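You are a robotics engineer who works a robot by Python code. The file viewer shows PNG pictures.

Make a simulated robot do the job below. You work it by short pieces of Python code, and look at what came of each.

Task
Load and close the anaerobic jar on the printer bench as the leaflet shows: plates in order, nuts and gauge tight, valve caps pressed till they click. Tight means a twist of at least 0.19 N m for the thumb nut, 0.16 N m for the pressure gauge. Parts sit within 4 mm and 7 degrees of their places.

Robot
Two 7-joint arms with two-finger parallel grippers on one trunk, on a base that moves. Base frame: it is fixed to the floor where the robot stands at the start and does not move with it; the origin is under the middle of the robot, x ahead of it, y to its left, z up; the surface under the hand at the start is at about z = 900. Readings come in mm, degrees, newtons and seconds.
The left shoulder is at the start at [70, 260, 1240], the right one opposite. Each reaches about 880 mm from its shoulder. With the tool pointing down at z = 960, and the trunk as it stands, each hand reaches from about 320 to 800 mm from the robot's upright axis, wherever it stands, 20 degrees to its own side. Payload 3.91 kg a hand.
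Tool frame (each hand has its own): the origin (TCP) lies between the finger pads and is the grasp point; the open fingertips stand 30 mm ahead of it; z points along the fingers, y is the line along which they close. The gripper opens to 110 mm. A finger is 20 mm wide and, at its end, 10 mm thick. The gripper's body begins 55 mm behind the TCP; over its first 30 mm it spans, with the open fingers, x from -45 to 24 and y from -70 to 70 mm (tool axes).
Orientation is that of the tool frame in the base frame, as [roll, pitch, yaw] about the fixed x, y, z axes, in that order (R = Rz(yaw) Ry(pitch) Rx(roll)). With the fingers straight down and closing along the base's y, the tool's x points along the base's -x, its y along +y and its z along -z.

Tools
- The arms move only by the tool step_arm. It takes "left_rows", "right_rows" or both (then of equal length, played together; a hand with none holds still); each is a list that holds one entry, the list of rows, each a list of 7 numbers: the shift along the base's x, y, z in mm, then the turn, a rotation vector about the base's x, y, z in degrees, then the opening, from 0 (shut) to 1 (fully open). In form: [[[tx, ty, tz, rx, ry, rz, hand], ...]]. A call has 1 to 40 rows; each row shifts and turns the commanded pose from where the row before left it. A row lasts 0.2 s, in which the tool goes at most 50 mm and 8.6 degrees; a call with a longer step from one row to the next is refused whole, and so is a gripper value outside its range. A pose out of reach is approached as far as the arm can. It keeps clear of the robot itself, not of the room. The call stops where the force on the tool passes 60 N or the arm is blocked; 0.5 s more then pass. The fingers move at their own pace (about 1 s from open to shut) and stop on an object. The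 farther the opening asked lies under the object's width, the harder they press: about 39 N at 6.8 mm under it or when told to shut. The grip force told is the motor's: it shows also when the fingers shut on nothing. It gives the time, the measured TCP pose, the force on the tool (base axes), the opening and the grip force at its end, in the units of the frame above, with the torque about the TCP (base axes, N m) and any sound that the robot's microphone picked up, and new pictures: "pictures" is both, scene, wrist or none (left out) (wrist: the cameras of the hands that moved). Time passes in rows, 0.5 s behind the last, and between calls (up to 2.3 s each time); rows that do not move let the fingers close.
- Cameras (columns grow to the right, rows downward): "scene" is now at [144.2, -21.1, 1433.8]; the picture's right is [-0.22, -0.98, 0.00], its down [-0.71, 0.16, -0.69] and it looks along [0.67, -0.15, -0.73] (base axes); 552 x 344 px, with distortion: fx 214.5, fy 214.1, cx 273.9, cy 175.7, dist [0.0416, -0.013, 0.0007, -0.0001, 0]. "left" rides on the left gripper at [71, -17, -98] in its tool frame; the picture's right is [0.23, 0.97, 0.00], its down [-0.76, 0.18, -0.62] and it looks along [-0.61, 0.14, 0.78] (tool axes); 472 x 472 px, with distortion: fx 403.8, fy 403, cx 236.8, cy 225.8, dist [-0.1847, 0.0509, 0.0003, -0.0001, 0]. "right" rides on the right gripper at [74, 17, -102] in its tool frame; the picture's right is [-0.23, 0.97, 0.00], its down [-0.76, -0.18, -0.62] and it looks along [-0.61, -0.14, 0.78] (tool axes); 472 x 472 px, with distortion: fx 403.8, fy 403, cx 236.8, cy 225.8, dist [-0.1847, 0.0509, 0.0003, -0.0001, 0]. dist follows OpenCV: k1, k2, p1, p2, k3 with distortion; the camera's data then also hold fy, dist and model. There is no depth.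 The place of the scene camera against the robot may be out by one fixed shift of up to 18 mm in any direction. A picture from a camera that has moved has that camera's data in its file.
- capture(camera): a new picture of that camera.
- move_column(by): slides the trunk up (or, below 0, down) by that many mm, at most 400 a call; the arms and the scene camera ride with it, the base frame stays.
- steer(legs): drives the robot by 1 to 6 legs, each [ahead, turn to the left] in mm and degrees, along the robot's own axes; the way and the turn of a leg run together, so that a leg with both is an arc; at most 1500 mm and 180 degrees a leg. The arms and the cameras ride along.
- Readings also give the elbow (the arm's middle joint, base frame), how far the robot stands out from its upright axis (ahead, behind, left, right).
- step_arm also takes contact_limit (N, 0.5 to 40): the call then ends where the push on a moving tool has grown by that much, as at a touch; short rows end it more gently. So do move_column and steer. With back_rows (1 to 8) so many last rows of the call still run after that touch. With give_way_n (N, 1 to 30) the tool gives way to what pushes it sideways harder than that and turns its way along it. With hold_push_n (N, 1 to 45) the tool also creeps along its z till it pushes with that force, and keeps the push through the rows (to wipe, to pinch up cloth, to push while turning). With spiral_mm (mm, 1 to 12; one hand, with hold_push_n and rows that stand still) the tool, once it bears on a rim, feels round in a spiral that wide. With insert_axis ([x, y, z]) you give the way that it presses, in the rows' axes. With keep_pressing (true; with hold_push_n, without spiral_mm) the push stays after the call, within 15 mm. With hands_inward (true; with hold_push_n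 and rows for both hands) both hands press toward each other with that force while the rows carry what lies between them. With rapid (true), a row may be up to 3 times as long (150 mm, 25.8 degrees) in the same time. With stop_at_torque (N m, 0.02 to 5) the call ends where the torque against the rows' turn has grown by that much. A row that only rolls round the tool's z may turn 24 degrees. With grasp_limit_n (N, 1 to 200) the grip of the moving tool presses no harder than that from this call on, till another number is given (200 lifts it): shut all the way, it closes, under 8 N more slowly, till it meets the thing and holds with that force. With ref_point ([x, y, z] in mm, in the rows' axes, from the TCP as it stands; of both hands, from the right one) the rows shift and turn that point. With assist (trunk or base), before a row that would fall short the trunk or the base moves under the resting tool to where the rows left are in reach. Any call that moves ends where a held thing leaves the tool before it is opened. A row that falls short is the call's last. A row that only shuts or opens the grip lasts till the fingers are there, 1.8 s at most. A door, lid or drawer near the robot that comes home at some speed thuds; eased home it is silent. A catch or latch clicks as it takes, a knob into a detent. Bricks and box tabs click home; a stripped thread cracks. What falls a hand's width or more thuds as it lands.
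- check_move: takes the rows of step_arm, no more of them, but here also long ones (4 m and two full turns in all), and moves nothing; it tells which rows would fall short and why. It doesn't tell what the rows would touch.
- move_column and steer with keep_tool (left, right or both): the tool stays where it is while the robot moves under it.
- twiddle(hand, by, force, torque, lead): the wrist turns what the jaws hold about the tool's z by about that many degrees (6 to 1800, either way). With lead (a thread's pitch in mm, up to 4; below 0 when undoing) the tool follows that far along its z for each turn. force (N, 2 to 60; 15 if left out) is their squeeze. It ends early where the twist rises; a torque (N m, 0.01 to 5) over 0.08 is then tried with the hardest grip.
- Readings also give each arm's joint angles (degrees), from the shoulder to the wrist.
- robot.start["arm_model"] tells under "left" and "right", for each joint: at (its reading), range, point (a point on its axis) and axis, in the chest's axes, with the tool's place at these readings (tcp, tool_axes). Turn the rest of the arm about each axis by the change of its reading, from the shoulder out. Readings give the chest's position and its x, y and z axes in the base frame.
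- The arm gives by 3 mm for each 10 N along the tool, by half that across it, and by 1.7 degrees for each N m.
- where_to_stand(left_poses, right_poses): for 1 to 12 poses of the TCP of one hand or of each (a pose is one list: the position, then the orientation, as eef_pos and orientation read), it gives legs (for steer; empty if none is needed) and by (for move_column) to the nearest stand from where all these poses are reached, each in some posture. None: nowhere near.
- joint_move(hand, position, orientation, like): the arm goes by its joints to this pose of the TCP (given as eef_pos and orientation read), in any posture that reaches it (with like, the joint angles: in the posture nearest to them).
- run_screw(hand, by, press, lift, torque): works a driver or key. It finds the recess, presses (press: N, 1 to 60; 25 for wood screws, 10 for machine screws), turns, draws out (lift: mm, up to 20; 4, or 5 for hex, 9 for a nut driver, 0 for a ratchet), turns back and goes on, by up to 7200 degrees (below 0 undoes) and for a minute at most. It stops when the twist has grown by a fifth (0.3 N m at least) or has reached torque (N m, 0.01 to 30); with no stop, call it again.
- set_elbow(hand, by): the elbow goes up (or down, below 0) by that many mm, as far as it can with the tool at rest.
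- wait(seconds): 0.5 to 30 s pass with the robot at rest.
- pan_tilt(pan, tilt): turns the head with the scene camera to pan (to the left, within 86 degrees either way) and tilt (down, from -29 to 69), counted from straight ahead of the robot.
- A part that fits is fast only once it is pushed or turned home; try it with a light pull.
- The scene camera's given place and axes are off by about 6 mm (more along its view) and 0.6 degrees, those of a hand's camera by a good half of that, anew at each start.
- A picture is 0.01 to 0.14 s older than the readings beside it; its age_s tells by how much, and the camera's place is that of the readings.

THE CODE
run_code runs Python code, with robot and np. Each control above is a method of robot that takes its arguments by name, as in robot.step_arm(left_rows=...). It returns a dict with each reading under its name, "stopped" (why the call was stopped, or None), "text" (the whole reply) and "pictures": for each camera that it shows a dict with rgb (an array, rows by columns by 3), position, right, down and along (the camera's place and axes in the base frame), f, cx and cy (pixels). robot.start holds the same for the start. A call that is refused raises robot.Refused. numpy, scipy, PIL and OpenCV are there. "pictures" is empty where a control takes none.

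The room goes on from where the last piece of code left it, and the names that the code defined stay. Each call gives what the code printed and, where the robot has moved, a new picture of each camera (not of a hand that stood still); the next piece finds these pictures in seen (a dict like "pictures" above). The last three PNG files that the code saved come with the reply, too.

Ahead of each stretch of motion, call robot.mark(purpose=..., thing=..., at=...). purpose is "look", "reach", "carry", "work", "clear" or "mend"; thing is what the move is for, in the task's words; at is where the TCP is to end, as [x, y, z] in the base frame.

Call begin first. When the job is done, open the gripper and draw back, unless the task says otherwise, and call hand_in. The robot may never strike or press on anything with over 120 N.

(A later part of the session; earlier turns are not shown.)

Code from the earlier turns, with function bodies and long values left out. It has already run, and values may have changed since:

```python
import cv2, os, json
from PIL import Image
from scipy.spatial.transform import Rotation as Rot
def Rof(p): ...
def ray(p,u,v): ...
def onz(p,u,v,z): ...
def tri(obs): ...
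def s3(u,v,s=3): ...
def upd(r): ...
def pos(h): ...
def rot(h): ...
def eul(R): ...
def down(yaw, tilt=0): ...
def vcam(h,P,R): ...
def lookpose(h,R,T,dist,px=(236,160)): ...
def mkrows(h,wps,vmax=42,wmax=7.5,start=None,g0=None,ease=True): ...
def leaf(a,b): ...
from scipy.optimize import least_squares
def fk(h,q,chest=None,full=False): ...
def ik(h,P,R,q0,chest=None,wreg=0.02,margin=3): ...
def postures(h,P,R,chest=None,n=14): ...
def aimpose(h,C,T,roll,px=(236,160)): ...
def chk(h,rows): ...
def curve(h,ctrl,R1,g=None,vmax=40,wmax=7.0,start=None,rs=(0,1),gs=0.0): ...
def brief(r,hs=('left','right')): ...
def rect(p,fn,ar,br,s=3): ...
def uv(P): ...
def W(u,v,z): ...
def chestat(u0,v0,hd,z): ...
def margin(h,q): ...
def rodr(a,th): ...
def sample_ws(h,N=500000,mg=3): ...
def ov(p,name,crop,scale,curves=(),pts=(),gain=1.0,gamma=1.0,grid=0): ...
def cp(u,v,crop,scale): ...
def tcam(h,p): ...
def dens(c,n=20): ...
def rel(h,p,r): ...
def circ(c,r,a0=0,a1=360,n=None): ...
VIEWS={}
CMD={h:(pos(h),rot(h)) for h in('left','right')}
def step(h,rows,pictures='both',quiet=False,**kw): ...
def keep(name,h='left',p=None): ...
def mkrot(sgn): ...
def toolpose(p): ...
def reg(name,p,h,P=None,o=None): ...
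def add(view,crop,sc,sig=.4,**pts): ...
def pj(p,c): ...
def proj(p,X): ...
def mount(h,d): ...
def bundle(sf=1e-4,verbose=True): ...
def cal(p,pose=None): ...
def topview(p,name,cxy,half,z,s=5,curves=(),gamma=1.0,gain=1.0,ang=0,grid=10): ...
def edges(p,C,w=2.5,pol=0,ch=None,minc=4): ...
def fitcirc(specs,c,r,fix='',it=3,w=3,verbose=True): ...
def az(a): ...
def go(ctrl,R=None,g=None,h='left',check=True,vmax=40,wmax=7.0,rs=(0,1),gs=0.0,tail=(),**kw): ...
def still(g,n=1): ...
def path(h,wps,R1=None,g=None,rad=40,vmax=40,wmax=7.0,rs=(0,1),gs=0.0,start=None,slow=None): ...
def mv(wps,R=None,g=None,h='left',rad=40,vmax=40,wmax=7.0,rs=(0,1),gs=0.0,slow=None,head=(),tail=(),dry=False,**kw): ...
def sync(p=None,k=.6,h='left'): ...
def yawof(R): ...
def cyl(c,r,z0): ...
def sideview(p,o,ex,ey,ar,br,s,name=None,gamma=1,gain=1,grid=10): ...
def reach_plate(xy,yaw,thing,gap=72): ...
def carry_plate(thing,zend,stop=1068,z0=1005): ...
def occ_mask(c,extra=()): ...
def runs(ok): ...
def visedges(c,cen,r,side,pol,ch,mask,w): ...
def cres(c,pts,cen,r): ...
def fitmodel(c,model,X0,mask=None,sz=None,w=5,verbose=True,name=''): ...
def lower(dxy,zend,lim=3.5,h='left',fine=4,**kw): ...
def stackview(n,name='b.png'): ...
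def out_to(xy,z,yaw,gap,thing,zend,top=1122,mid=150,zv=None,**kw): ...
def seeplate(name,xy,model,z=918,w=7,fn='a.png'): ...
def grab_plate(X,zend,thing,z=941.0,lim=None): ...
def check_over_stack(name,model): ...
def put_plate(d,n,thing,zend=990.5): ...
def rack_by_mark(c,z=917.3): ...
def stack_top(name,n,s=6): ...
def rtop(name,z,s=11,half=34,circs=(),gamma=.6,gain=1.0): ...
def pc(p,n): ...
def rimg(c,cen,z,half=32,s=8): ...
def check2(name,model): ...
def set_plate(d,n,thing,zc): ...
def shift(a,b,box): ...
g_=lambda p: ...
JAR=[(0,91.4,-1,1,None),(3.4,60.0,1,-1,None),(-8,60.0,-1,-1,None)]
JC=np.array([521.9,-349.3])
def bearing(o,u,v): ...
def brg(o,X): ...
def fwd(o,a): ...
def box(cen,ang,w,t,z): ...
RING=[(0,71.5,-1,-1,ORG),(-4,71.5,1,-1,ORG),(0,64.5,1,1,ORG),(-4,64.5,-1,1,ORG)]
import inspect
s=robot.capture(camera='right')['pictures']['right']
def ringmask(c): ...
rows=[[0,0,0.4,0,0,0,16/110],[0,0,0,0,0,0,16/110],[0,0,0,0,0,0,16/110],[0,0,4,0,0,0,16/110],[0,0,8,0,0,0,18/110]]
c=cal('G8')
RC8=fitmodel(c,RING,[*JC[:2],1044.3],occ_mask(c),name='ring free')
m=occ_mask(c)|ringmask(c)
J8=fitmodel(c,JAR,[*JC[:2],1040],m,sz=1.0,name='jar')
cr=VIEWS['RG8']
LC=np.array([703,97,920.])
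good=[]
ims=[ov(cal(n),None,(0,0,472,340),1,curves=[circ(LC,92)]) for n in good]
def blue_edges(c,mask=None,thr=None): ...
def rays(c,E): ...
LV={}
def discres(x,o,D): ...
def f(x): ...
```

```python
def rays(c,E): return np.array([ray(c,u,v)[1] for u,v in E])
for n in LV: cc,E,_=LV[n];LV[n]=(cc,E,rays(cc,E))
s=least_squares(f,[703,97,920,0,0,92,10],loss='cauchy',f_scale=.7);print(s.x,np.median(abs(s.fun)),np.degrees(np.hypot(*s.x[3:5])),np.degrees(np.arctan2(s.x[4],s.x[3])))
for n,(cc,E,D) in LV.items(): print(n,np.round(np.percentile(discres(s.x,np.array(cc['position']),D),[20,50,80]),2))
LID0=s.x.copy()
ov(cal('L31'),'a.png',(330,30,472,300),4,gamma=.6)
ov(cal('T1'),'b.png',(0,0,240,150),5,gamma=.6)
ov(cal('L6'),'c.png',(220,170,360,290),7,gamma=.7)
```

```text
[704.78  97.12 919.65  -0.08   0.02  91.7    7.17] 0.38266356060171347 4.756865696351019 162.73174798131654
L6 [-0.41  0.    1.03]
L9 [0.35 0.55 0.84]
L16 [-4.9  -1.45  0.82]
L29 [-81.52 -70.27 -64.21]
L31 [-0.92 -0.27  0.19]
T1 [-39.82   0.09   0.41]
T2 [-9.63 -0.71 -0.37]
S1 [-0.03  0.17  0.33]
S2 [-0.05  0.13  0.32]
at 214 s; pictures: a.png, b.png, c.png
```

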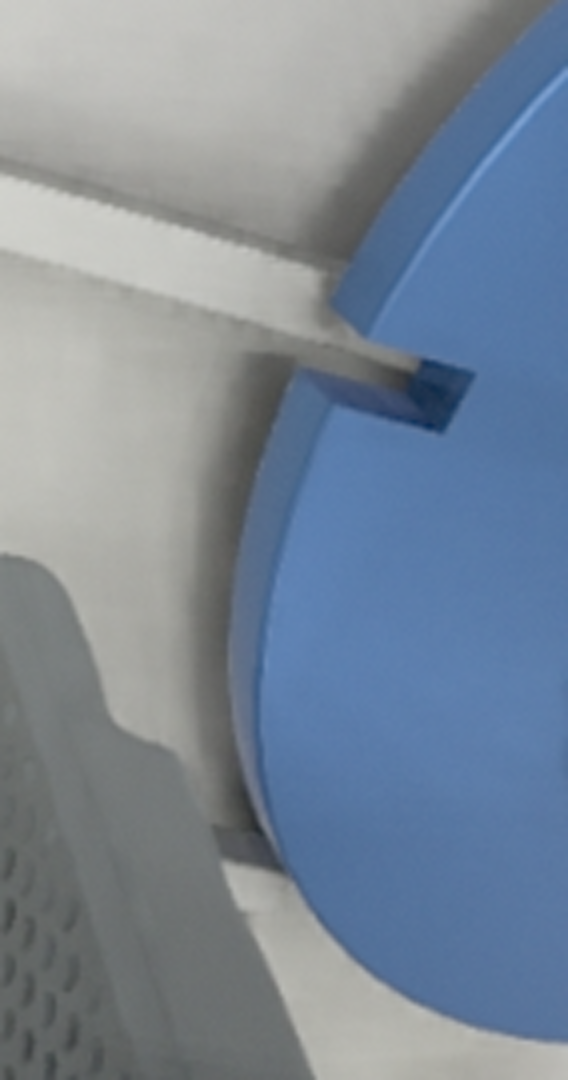

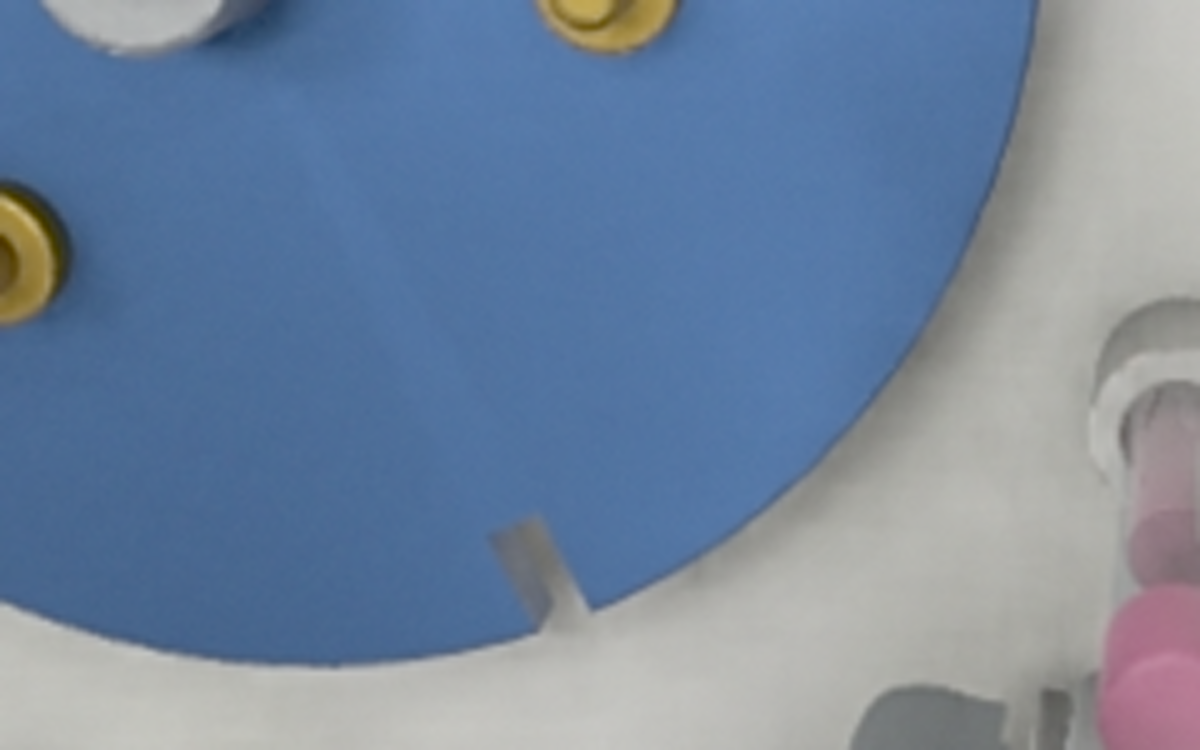

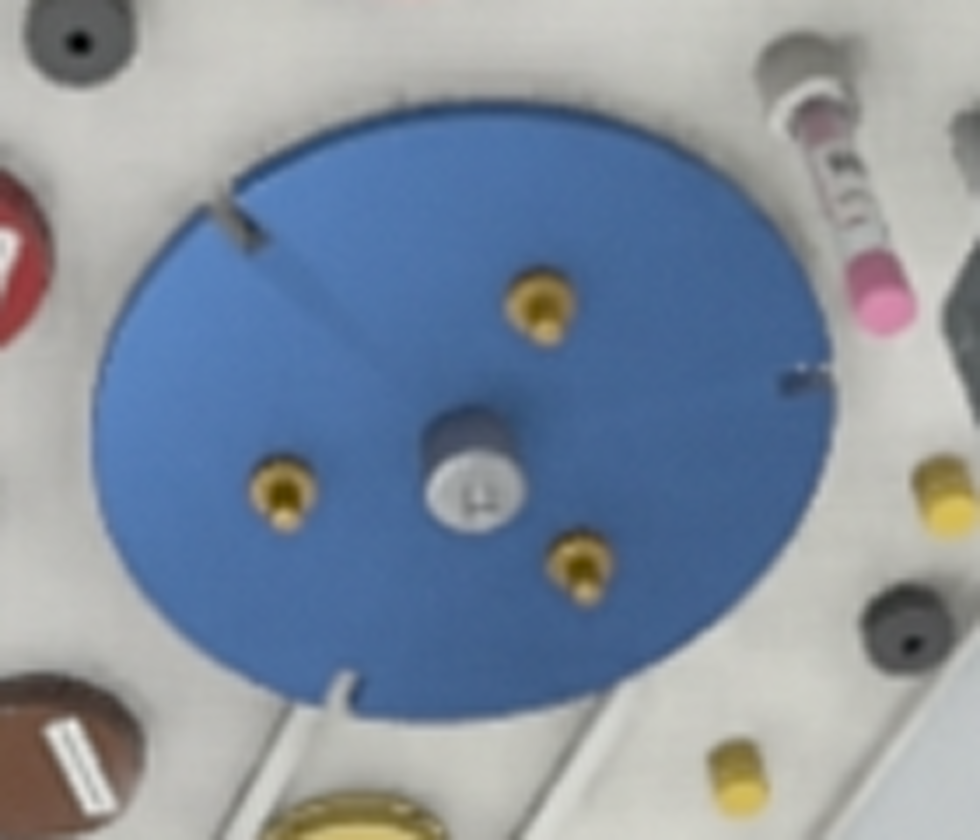

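```python
def tilted(yaw,t,a):
    """tool down, its axis leaning so that 'up' leans by t degrees toward azimuth a"""
    return Rot.from_rotvec(np.radians(t)*az(a+90))*down(yaw)
Rl=tilted(104,3.5,162);print(Rl.apply([0,0,-1]))
nl=Rl.apply([0,0,-1]);Lc=np.array([704.8,97.1,920.])
G_=Lc+nl*32
robot.mark(purpose='reach',thing='jar lid',at=[float(x) for x in G_])
p0=CMD['left'][0];H=Lc+nl*92
wp=[[p0[0]+8,p0[1]+22,1100],[650,-60,1085],H+nl*35,H]
r=mv(wp,Rl,g=44/110,rad=[14,80,30],rs=(.08,.9),gs=.1,slow=(10,20,16))
keep('D1');c=cal('D1')
ov(c,'a.png',(0,0,472,340),3,gamma=.8)
```

```text
[-0.06  0.02  1.  ]
t=217.3 stopped=None
 left: pos [702.0, 100.8, 1013.4] ori [-177.2, -1.8, -76.3] F [0.2, 0.1, 0.1] T [-0.04, -0.02, 0.02] gap 44.0 gf 0.0 q [99.0, 80.8, -125.0, 116.8, -63.9, -12.9, -89.8]
 chest [95.4, -37.5, 1382.5] base [95.4, -36.2, -43.1]
  >> left joints allow a turn about the tool's z of: [80.0, -260.0]
  cmd [ 699.46   98.84 1011.83] meas-cmd [2.54 1.96 1.57] rot [ 0.01  0.18 -0.26]
at 217 s; pictures: scene, left, a.png
```

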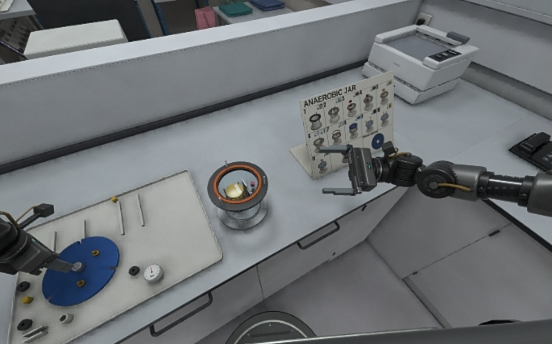

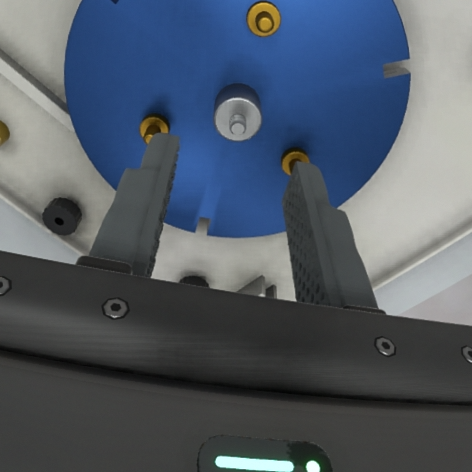

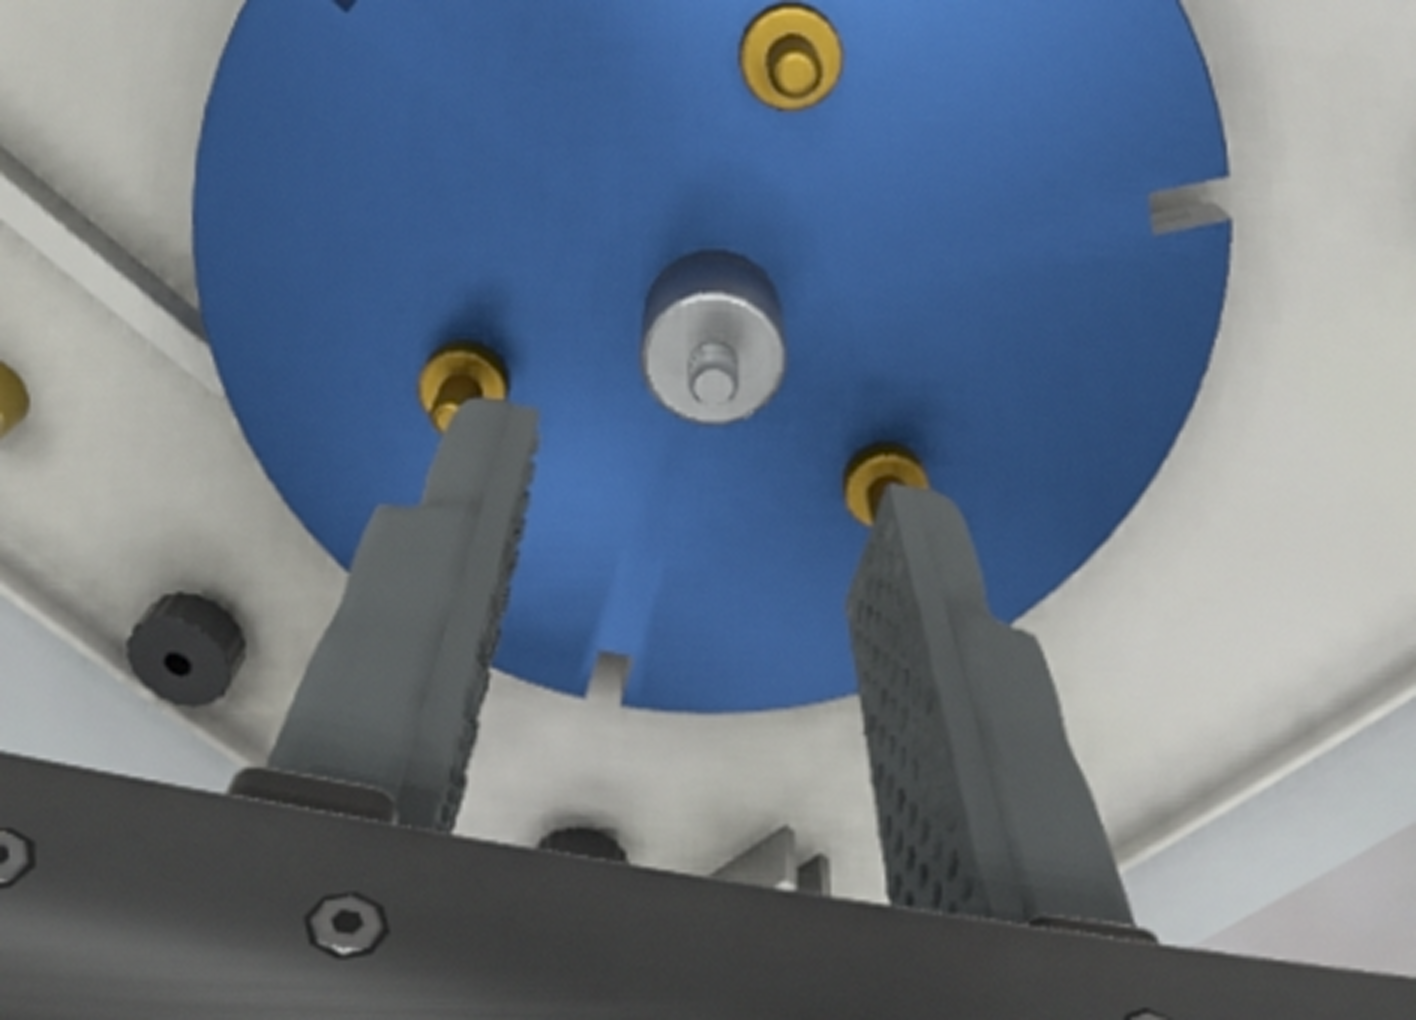

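```python
cc=cal('D1');E=blue_edges(cc,occ_mask(cc));LV['D1']=(cc,E,rays(cc,E));print(len(E))
LV.pop('L29',None);LV.pop('L16',None)
for n in LV:
    cc,E,D=LV[n];k=abs(discres(LID0,np.array(cc['position']),D))<4;LV[n]=(cc,E[k],D[k])
names=list(LV)
def f2(y):
    x=y[:7];o=[]
    for i,n in enumerate(names):
        cc,E,D=LV[n];dd=y[7+3*i:10+3*i]
        o.append(discres(x,np.array(cc['position'])+dd,D)/(1.0 if n in('L6','L9') else .3)/np.sqrt(max(len(E),30)/30));o.append(dd/(1.5 if n in('L6','L9') else .6))
    return np.concatenate(o)
s=least_squares(f2,[*LID0]+[0]*(3*len(names)),loss='soft_l1');x=s.x[:7];print(x,np.degrees(np.hypot(*x[3:5])),np.degrees(np.arctan2(x[4],x[3])));print(dict(zip(names,np.round(s.x[7:].reshape(-1,3),1).tolist())))
cov=np.linalg.inv(s.jac.T@s.jac);print(np.sqrt(np.diag(cov))[:7], np.degrees(np.sqrt(np.diag(cov))[3:5]))
LID1=x.copy()
ov(c,'a.png',(195,70,285,160),10,gamma=.8,grid=10)
ov(c,'b.png',(370,40,430,100),14,gamma=.8,grid=10)
ov(c,'c.png',(175,195,235,255),14,gamma=.8,grid=10)
```

```text
332
[705.39  96.77 917.81  -0.07   0.01  92.33   4.71] 3.9687757238162233 168.99898659011433
{'L6': [1.4, -0.7, -2.6], 'L9': [0.6, -0.4, 0.2], 'L31': [0.1, 1.7, -2.4], 'T1': [-0.5, -0.5, 0.0], 'T2': [-0.2, 0.4, 0.7], 'S1': [0.3, 0.1, -0.3], 'S2': [0.2, -0.1, 0.2], 'D1': [-0.2, -0.4, 0.5]}
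[0.34 0.35 0.69 0.   0.   0.29 0.87] [0.19 0.23]
at 217 s; pictures: a.png, b.png, c.png
```

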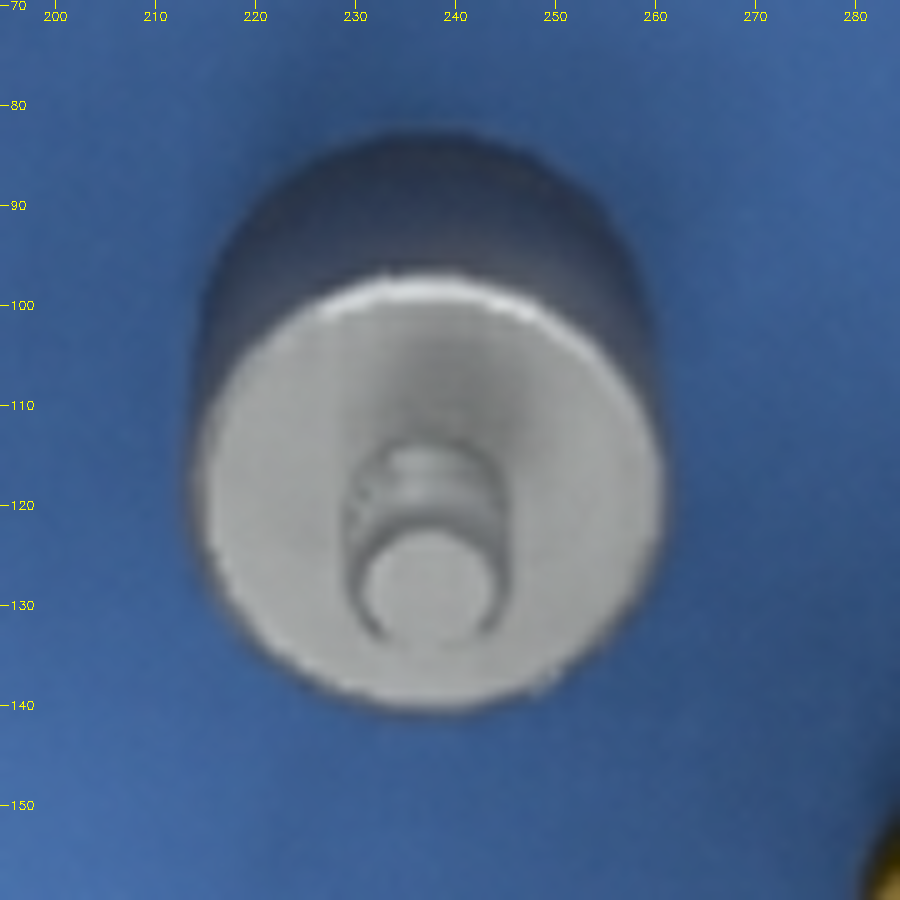

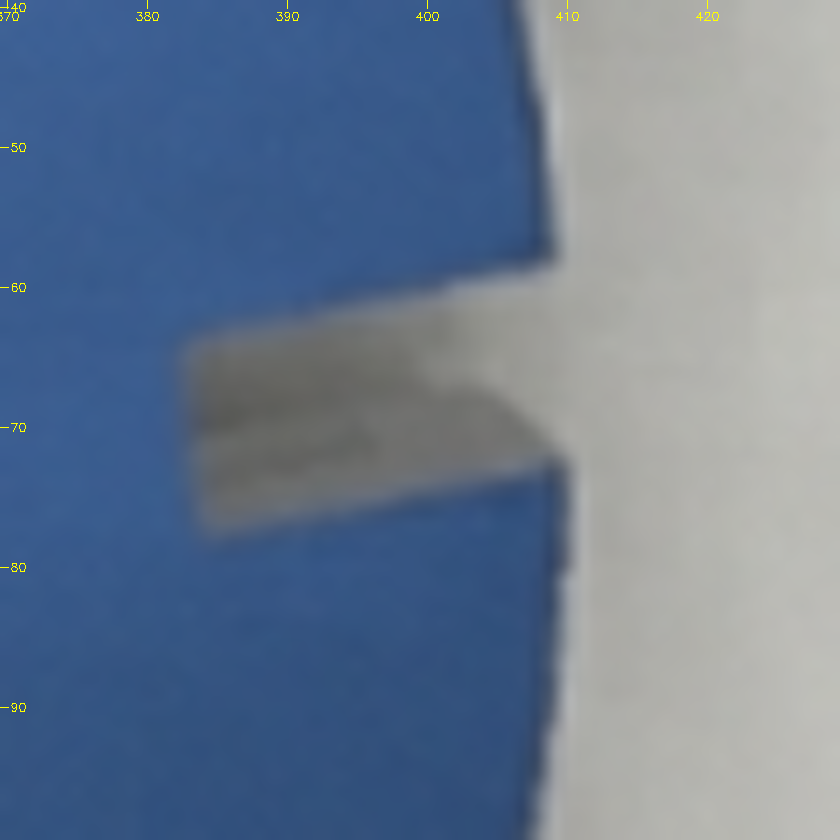

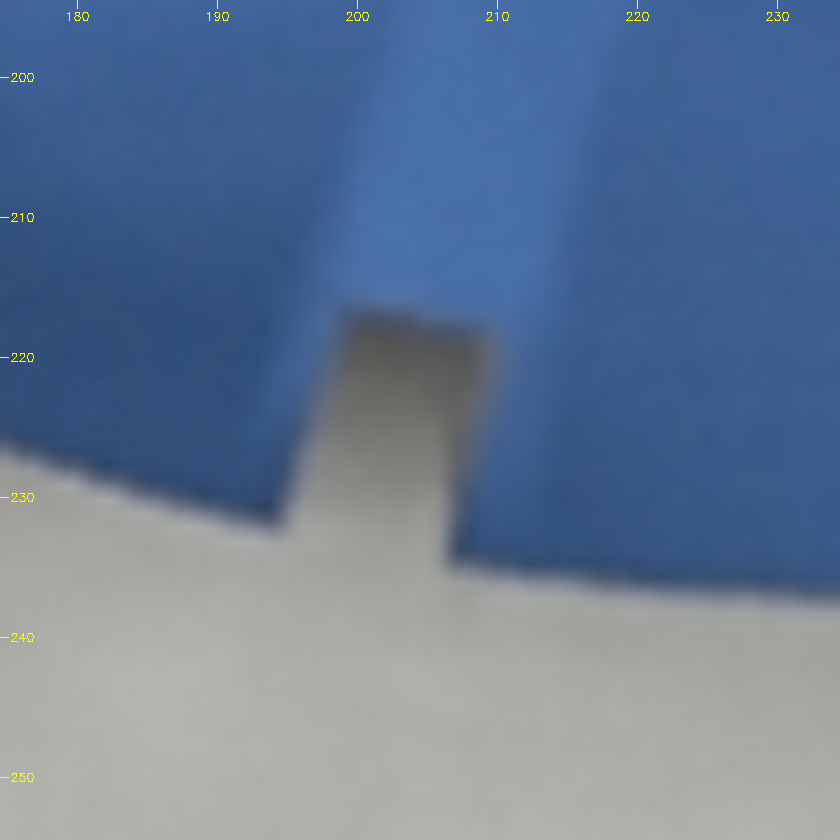

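```python
def lidframe(x):
    n=np.array([x[3],x[4],1.]);n/=np.linalg.norm(n);ax=np.cross([0,0,1],n);R_=Rot.from_rotvec(ax/max(np.linalg.norm(ax),1e-12)*np.arccos(n[2]));return np.array(x[:3]),R_
def onlid(c,u,v,x,h=0):
    C_,R_=lidframe(x);n=R_.apply([0,0,1]);o,d_=ray(c,u,v);X=o+d_*((C_+h*n-o)@n)/(d_@n);return R_.inv().apply(X-C_)
def pol(X): return (round(float(np.hypot(X[0],X[1])),2),round(float(np.degrees(np.arctan2(X[1],X[0]))),2))
c=cal('D1');cc,E,D=LV['D1']
for Rr in(91.4,92.3):
    s=least_squares(lambda y:discres([*y,Rr,10],np.array(c['position']),D),LID1[:5],loss='cauchy',f_scale=.3);x=s.x
    print('R',Rr,x,'tilt',np.degrees(np.hypot(*x[3:5])),np.degrees(np.arctan2(x[4],x[3])),np.median(abs(s.fun)))
    for nm,uv in dict(n1=[(382.4,64.0),(383.9,78.0),(409.5,58.4),(410.3,72.3)],n2=[(198.9,216.2),(210.4,217.8),(195.0,232.7),(206.3,235.3)],n3=[(115.3,3.3)]).items():
        print(nm,[pol(onlid(c,*w,x)) for w in uv])
    print('boss base near edge',onlid(c,237.2,82.3,x))
    for h in(14,16,18,20): print(h,'boss top',onlid(c,237.5,119,x,h), onlid(c,213.8,119,x,h),onlid(c,261.3,119,x,h))
    for h in(24,26,28,30): print(h,'stub top',onlid(c,237.4,128.5,x,h))
    if Rr==91.4: LID2=np.array([*x,Rr,10])
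ov(c,'a.png',(235,0,295,60),14,gamma=.8,grid=10)
ov(c,'b.png',(125,100,185,160),14,gamma=.8,grid=10)
ov(c,'c.png',(265,135,325,195),14,gamma=.8,grid=10)
```

```text
R 91.4 [706.17  96.73 919.43  -0.06   0.02] tilt 3.6010357902172343 163.47228915097173 0.04212351237086409
n1 [(77.08, -135.33), (77.31, -140.98), (91.4, -135.72), (91.51, -140.42)]
n2 [(77.56, 99.03), (76.91, 104.44), (91.43, 99.67), (91.71, 104.42)]
n3 [(77.18, -15.29)]
boss base near edge [  5.44 -10.51  -0.  ]
14 boss top [-1.07  2.07 14.  ] [ 9.43  7.38 14.  ] [-11.6   -3.33  14.  ]
16 boss top [-0.66  1.3  16.  ] [ 9.73  6.55 16.  ] [-11.07  -4.04  16.  ]
18 boss top [-0.25  0.54 18.  ] [10.03  5.73 18.  ] [-10.55  -4.75  18.  ]
20 boss top [ 0.16 -0.23 20.  ] [10.33  4.9  20.  ] [-10.02  -5.46  20.  ]
24 stub top [-1.21  2.61 24.  ]
26 stub top [-0.77  1.8  26.  ]
28 stub top [-0.34  0.98 28.  ]
30 stub top [ 0.1   0.16 30.  ]
R 92.3 [705.93  97.38 917.42  -0.06   0.02] tilt 3.6010808397575635 163.47762181768127 0.04250070841409581
n1 [(77.83, -135.33), (78.08, -140.98), (92.3, -135.72), (92.42, -140.42)]
n2 [(78.32, 99.03), (77.67, 104.44), (92.33, 99.67), (92.61, 104.42)]
n3 [(77.94, -15.29)]
boss base near edge [  5.49 -10.62   0.  ]
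14 boss top [-1.11  2.15 14.  ] [ 9.5   7.51 14.  ] [-11.75  -3.31  14.  ]
16 boss top [-0.7   1.38 16.  ] [ 9.8   6.68 16.  ] [-11.22  -4.02  16.  ]
18 boss top [-0.29  0.61 18.  ] [10.1   5.86 18.  ] [-10.7   -4.73  18.  ]
20 boss top [ 0.12 -0.16 20.  ] [10.4   5.03 20.  ] [-10.17  -5.44  20.  ]
24 stub top [-1.27  2.74 24.  ]
26 stub top [-0.84  1.92 26.  ]
28 stub top [-0.4  1.1 28. ]
30 stub top [ 0.04  0.28 30.  ]
at 217 s; pictures: a.png, b.png, c.png
```

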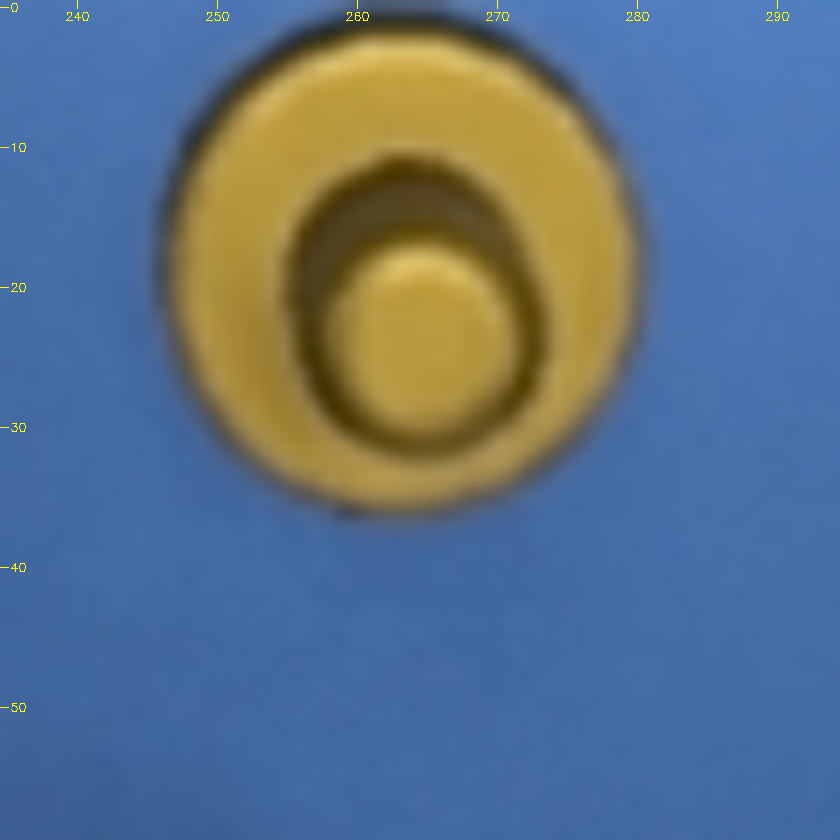

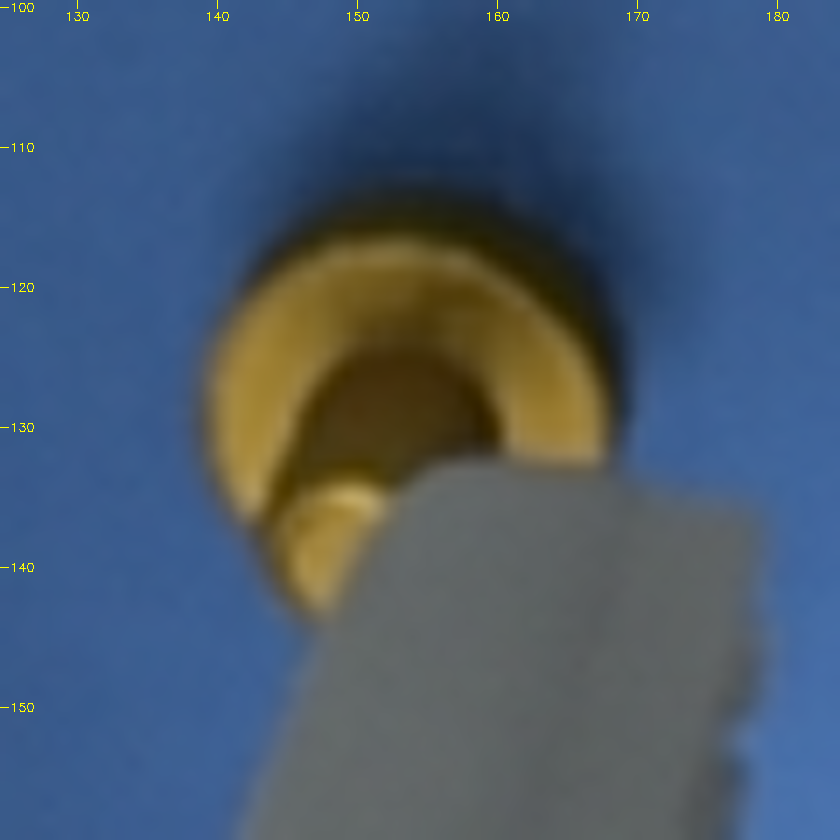

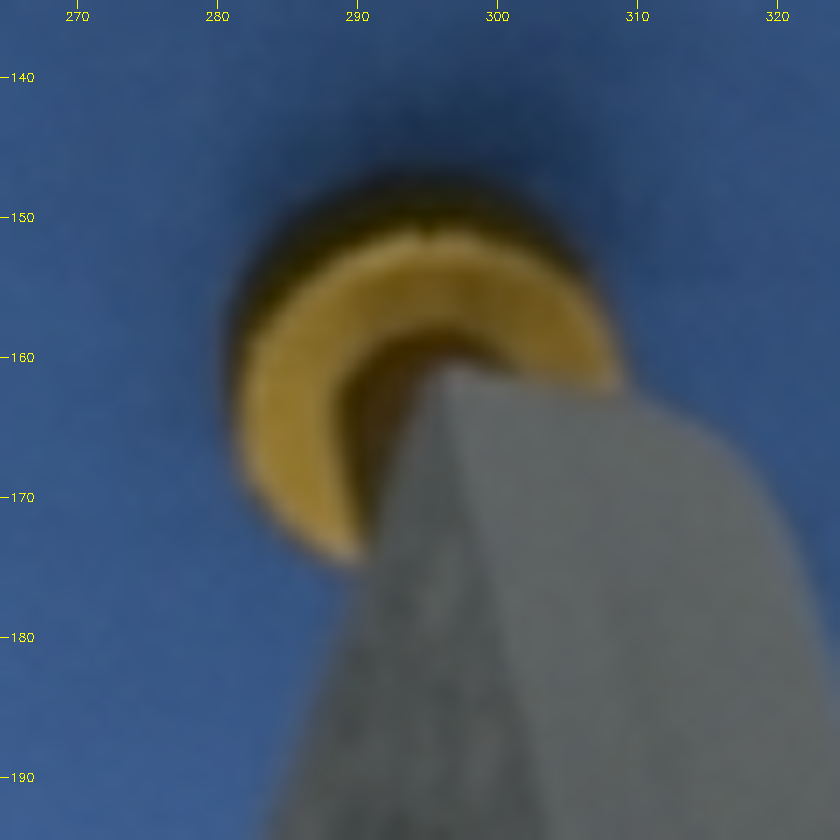

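```python
Lc,RL=lidframe(LID2);nl=RL.apply([0,0,1])
G_=Lc+nl*33
P_,R_=cal('D1')['tcp'];print(P_,G_,G_-P_, R_.apply([0,0,-1]),nl)
dv=G_-P_+np.array([.5,.3,.3])
r=mv([CMD['left'][0]+dv],None,g=40/110,vmax=22,slow=(0,14,7),pictures='wrist')
def lidfit(name,x0,Rr=91.4,free=True):
    c=cal(name);E=blue_edges(c,occ_mask(c));D=rays(c,E);o=np.array(c['position'])
    x=np.array(x0[:5],float)
    for th in(6,1.5):
        k=abs(discres([*x,Rr,10],o,D))<th
        s=least_squares(lambda y:np.r_[discres([*y,Rr,10],o,D[k]),(y[3:5]-x0[3:5])*(5 if free else 1000)],x,loss='cauchy',f_scale=.3);x=s.x
    print(name,'lid',x[:3],'tilt',np.round(np.degrees(x[3:5]),2),'n',k.sum(),'mad',round(np.median(abs(s.fun)),2));return np.array([*x,Rr,10])
keep('D2');c=cal('D2');x=lidfit('D2',LID2)
Lc,RL=lidframe(x);print('tcp in lid',RL.inv().apply(c['tcp'][0]-Lc),'axis',np.degrees(RL.inv().apply(c['tcp'][1].apply([0,0,-1]))))
ov(c,'a.png',(0,0,472,340),3,gamma=.8,curves=[Lc+RL.apply(circ([0,0,0],91.4)),Lc+RL.apply(circ([0,0,20],11.5)),Lc+RL.apply(circ([0,0,30],3))])
```

```text
[ 701.45  101.18 1013.24] [704.19  97.32 952.36] [  2.74  -3.87 -60.88] [-0.05  0.02  1.  ] [-0.06  0.02  1.  ]
t=218.8 stopped=None
 left: pos [703.3, 97.9, 952.5] ori [-177.1, -2.0, -76.1] F [0.2, 0.3, 0.7] T [0.02, 0.01, 0.01] gap 40.0 gf 0.0 q [87.9, 76.3, -125.5, 110.8, -52.2, -15.8, -92.9]
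 chest [94.3, -37.6, 1378.1] base [95.4, -36.2, -43.1]
  >> left joints allow a turn about the tool's z of: [80.0, -260.0]
  cmd [702.7   95.27 951.25] meas-cmd [0.6  2.63 1.25] rot [-0.16  0.03 -0.05]
D2 lid [706.02  97.02 919.26] tilt [-3.29  1.03] n 250 mad 0.03
tcp in lid [-1.18 -0.33 33.2 ] axis [ 0.02  0.18 57.3 ]
at 219 s; pictures: scene, left, a.png
```

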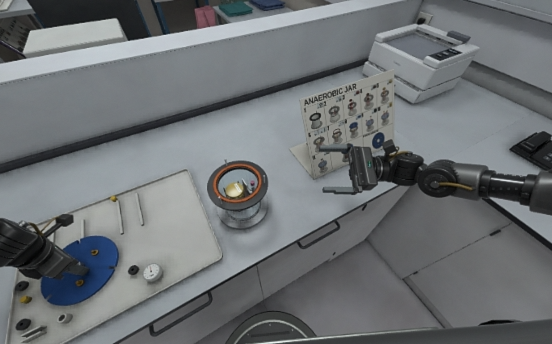

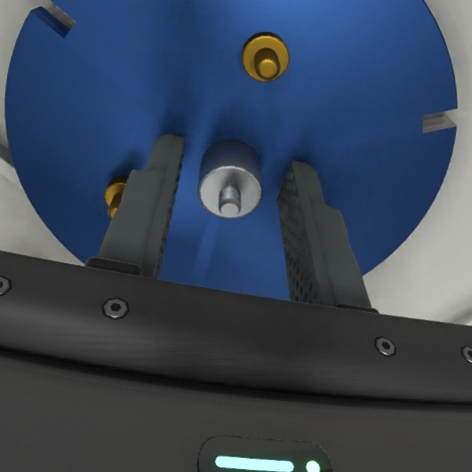

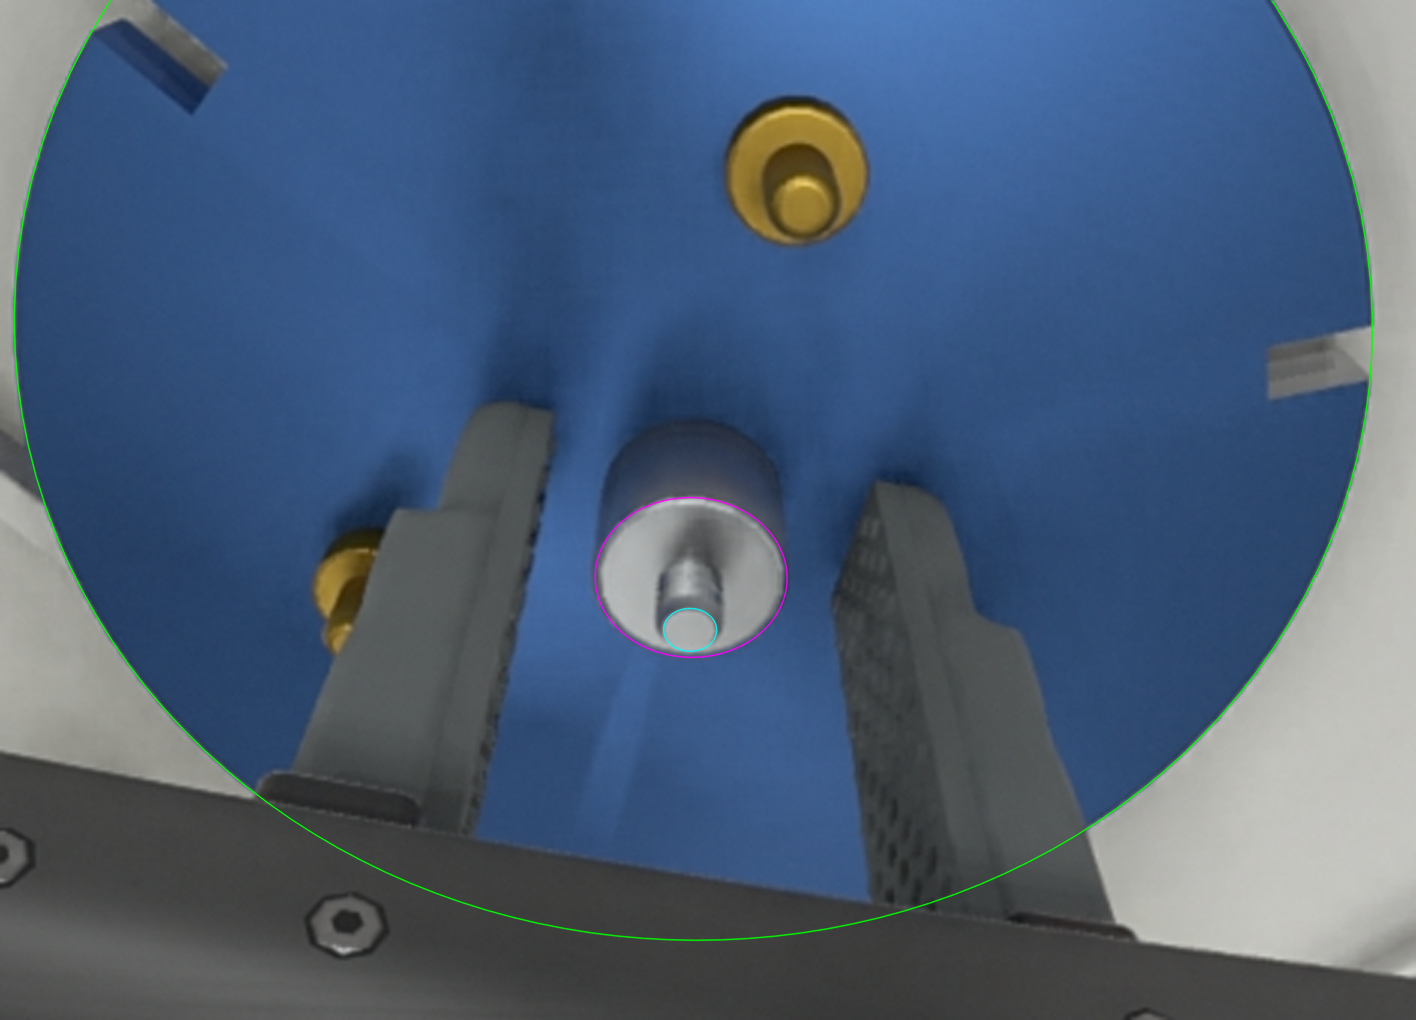

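```python
robot.mark(purpose='carry',thing='jar lid',at=[float(JC[0]),float(JC[1]),1087.])
Rg=down(106.1)
w=np.degrees((down(104)*CMD['left'][1].inv()).as_rotvec())
rows=[[0.9,0.2,-0.6,0,0,0,0.0],[0,0,0,0,0,0,0.0],[0,0,0,0,0,0,0.0],[0,0,4,0,0,0,0],[0,0,10,*(w/3),0],[0,0,18,*(w/3),0],[0,-3,20,*(w/3),0]]
rows=[[float(v) for v in q_] for q_ in rows]
r=step('left',rows,grasp_limit_n=200,pictures='wrist')
keep('D3');c=cal('D3');x=lidfit('D3',np.array([*(c['tcp'][0]-[0,0,32.5]),0,0]))
Lc,RL=lidframe(x);print('tcp in lid',RL.inv().apply(c['tcp'][0]-Lc),'axis',np.degrees(RL.inv().apply(c['tcp'][1].apply([0,0,-1]))))
ov(c,'a.png',(0,0,472,340),3,gamma=.8,curves=[Lc+RL.apply(circ([0,0,0],91.4)),Lc+RL.apply(circ([0,0,20],11.5)),Lc+RL.apply(circ([0,0,30],3))])
keep('RD3','right');ov(VIEWS['RD3'],'b.png',(60,0,240,130),6,gamma=.7)
```

```text
t=221.4 stopped=None
 left: pos [705.3, 92.6, 1003.5] ori [179.9, -0.4, -76.0] F [0.6, 0.1, -7.7] T [-0.03, 0.0, -0.03] gap 23.5 gf 38.4 q [95.1, 78.3, -121.0, 113.6, -65.1, -9.1, -89.8]
 chest [96.8, -36.8, 1377.9] base [95.4, -36.2, -43.1]
  >> left joints allow a turn about the tool's z of: [80.0, -260.0]
  cmd [ 703.6    92.47 1002.65] meas-cmd [1.7  0.13 0.85] rot [-0.41  0.   -0.  ]
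D3 lid [704.81  92.92 970.  ] tilt [-0.06  0.2 ] n 250 mad 0.03
tcp in lid [-0.14 -0.17 33.68] axis [ 0.05  0.2  57.3 ]
at 221 s; pictures: scene, left, a.png, b.png
```

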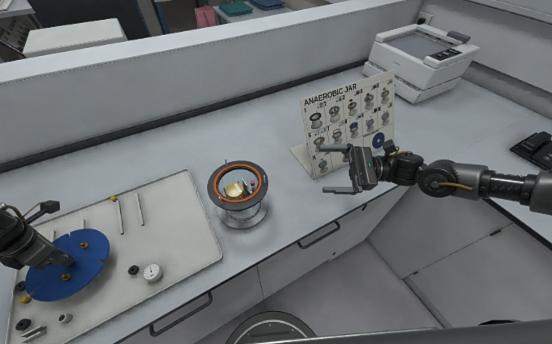

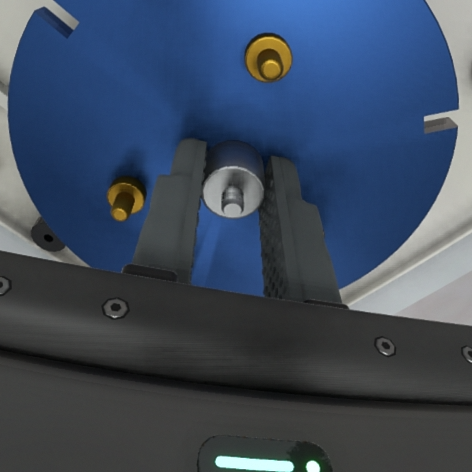

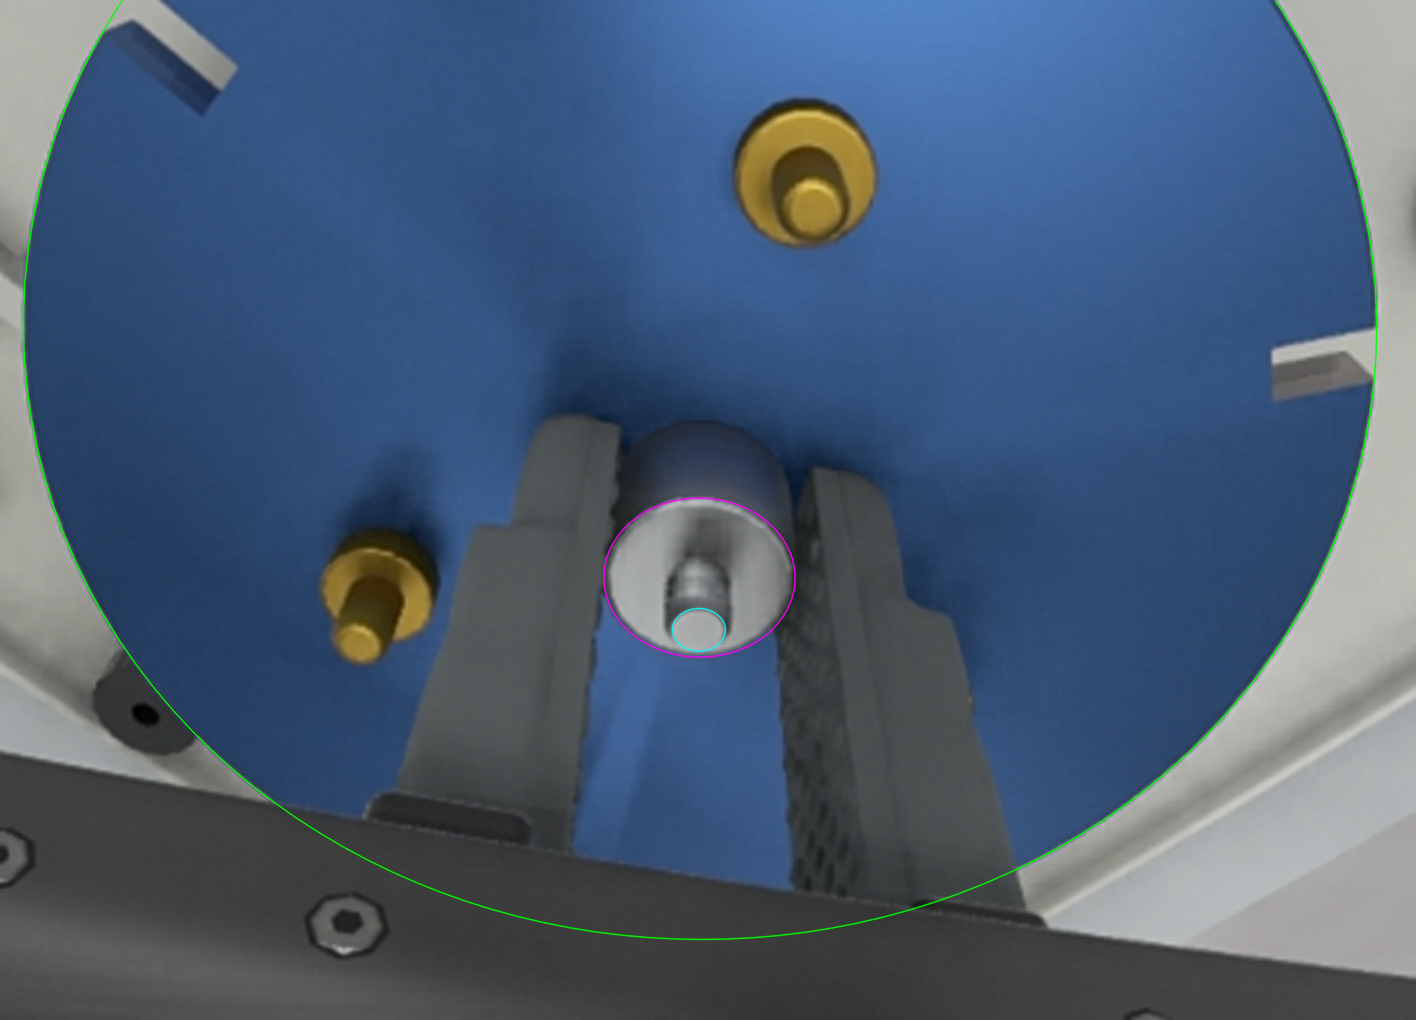

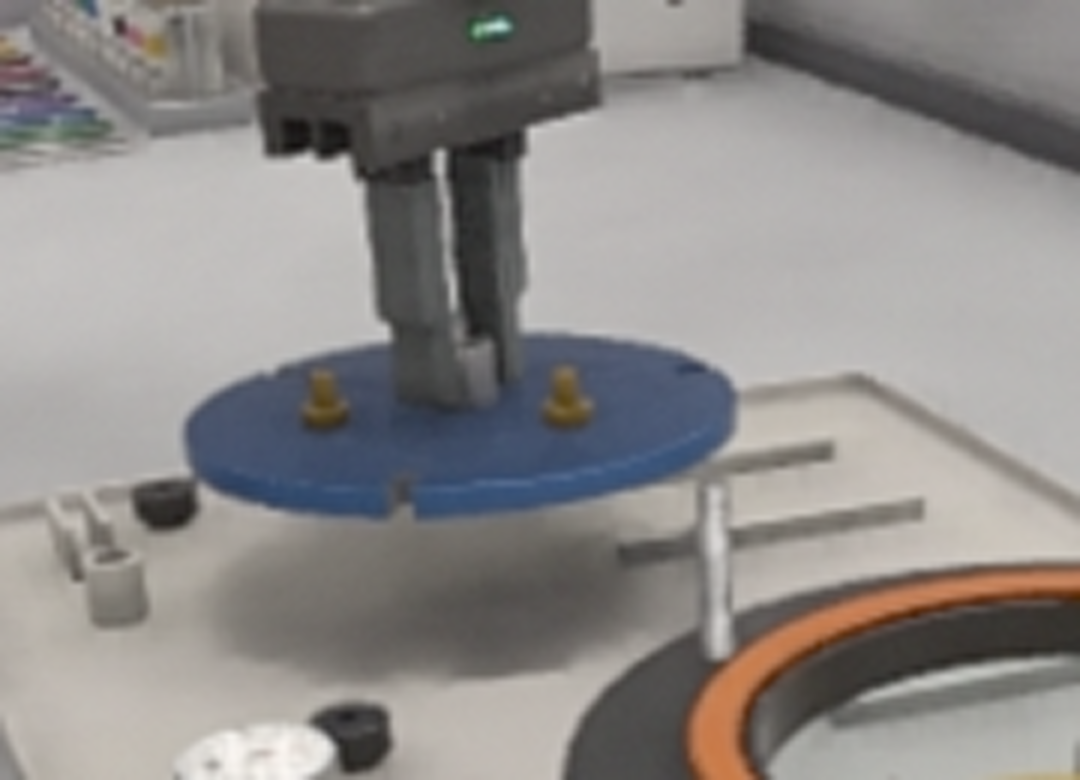

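```python
wp=[[650,-40,1140],[JC[0]-.5,JC[1]-1,1140],[JC[0]-.5,JC[1]-1,1124]]
r=mv(wp,down(106.1),g=0.0,rad=[70,14],vmax=32,rs=(0,.8),slow=(15,40,12),pictures='wrist')
keep('D4');c=cal('D4');x=lidfit('D4',np.array([*(c['tcp'][0]-[0,0,33.6]),0,0]))
Lc,RL=lidframe(x);print('tcp in lid',RL.inv().apply(c['tcp'][0]-Lc),'axis',np.degrees(RL.inv().apply(c['tcp'][1].apply([0,0,-1]))))
ST3=[np.array([*JC[:2],0])+80.6*az(a) for a in(-16,104,-136)]
ov(c,'a.png',(0,0,472,340),3,gamma=.8,curves=[circ(s_+[0,0,1072],3) for s_ in ST3])
keep('RD4','right');ov(VIEWS['RD4'],'b.png',(130,20,370,200),5,gamma=.7)
```

```text
t=226.8 stopped=None
 left: pos [522.7, -348.6, 1123.6] ori [-179.9, 0.0, -74.1] F [0.6, -0.2, -7.6] T [0.02, 0.02, -0.02] gap 23.5 gf 39.1 q [104.2, 6.9, -111.3, 92.5, -69.8, 13.2, -35.5]
 chest [95.8, -37.9, 1379.2] base [95.4, -36.2, -43.1]
  >> left joints allow a turn about the tool's z of: [150.0, -210.0]
  cmd [ 521.4 -350.3 1124. ] meas-cmd [ 1.3  1.7 -0.4] rot [ 0.03 -0.1  -0.2 ]
D4 lid [ 523.01 -348.66 1086.78] tilt [0.07 0.43] n 257 mad 0.04
tcp in lid [-0.36 -0.33 37.32] axis [-0.08 -0.44 57.29]
at 227 s; pictures: scene, left, a.png, b.png
```

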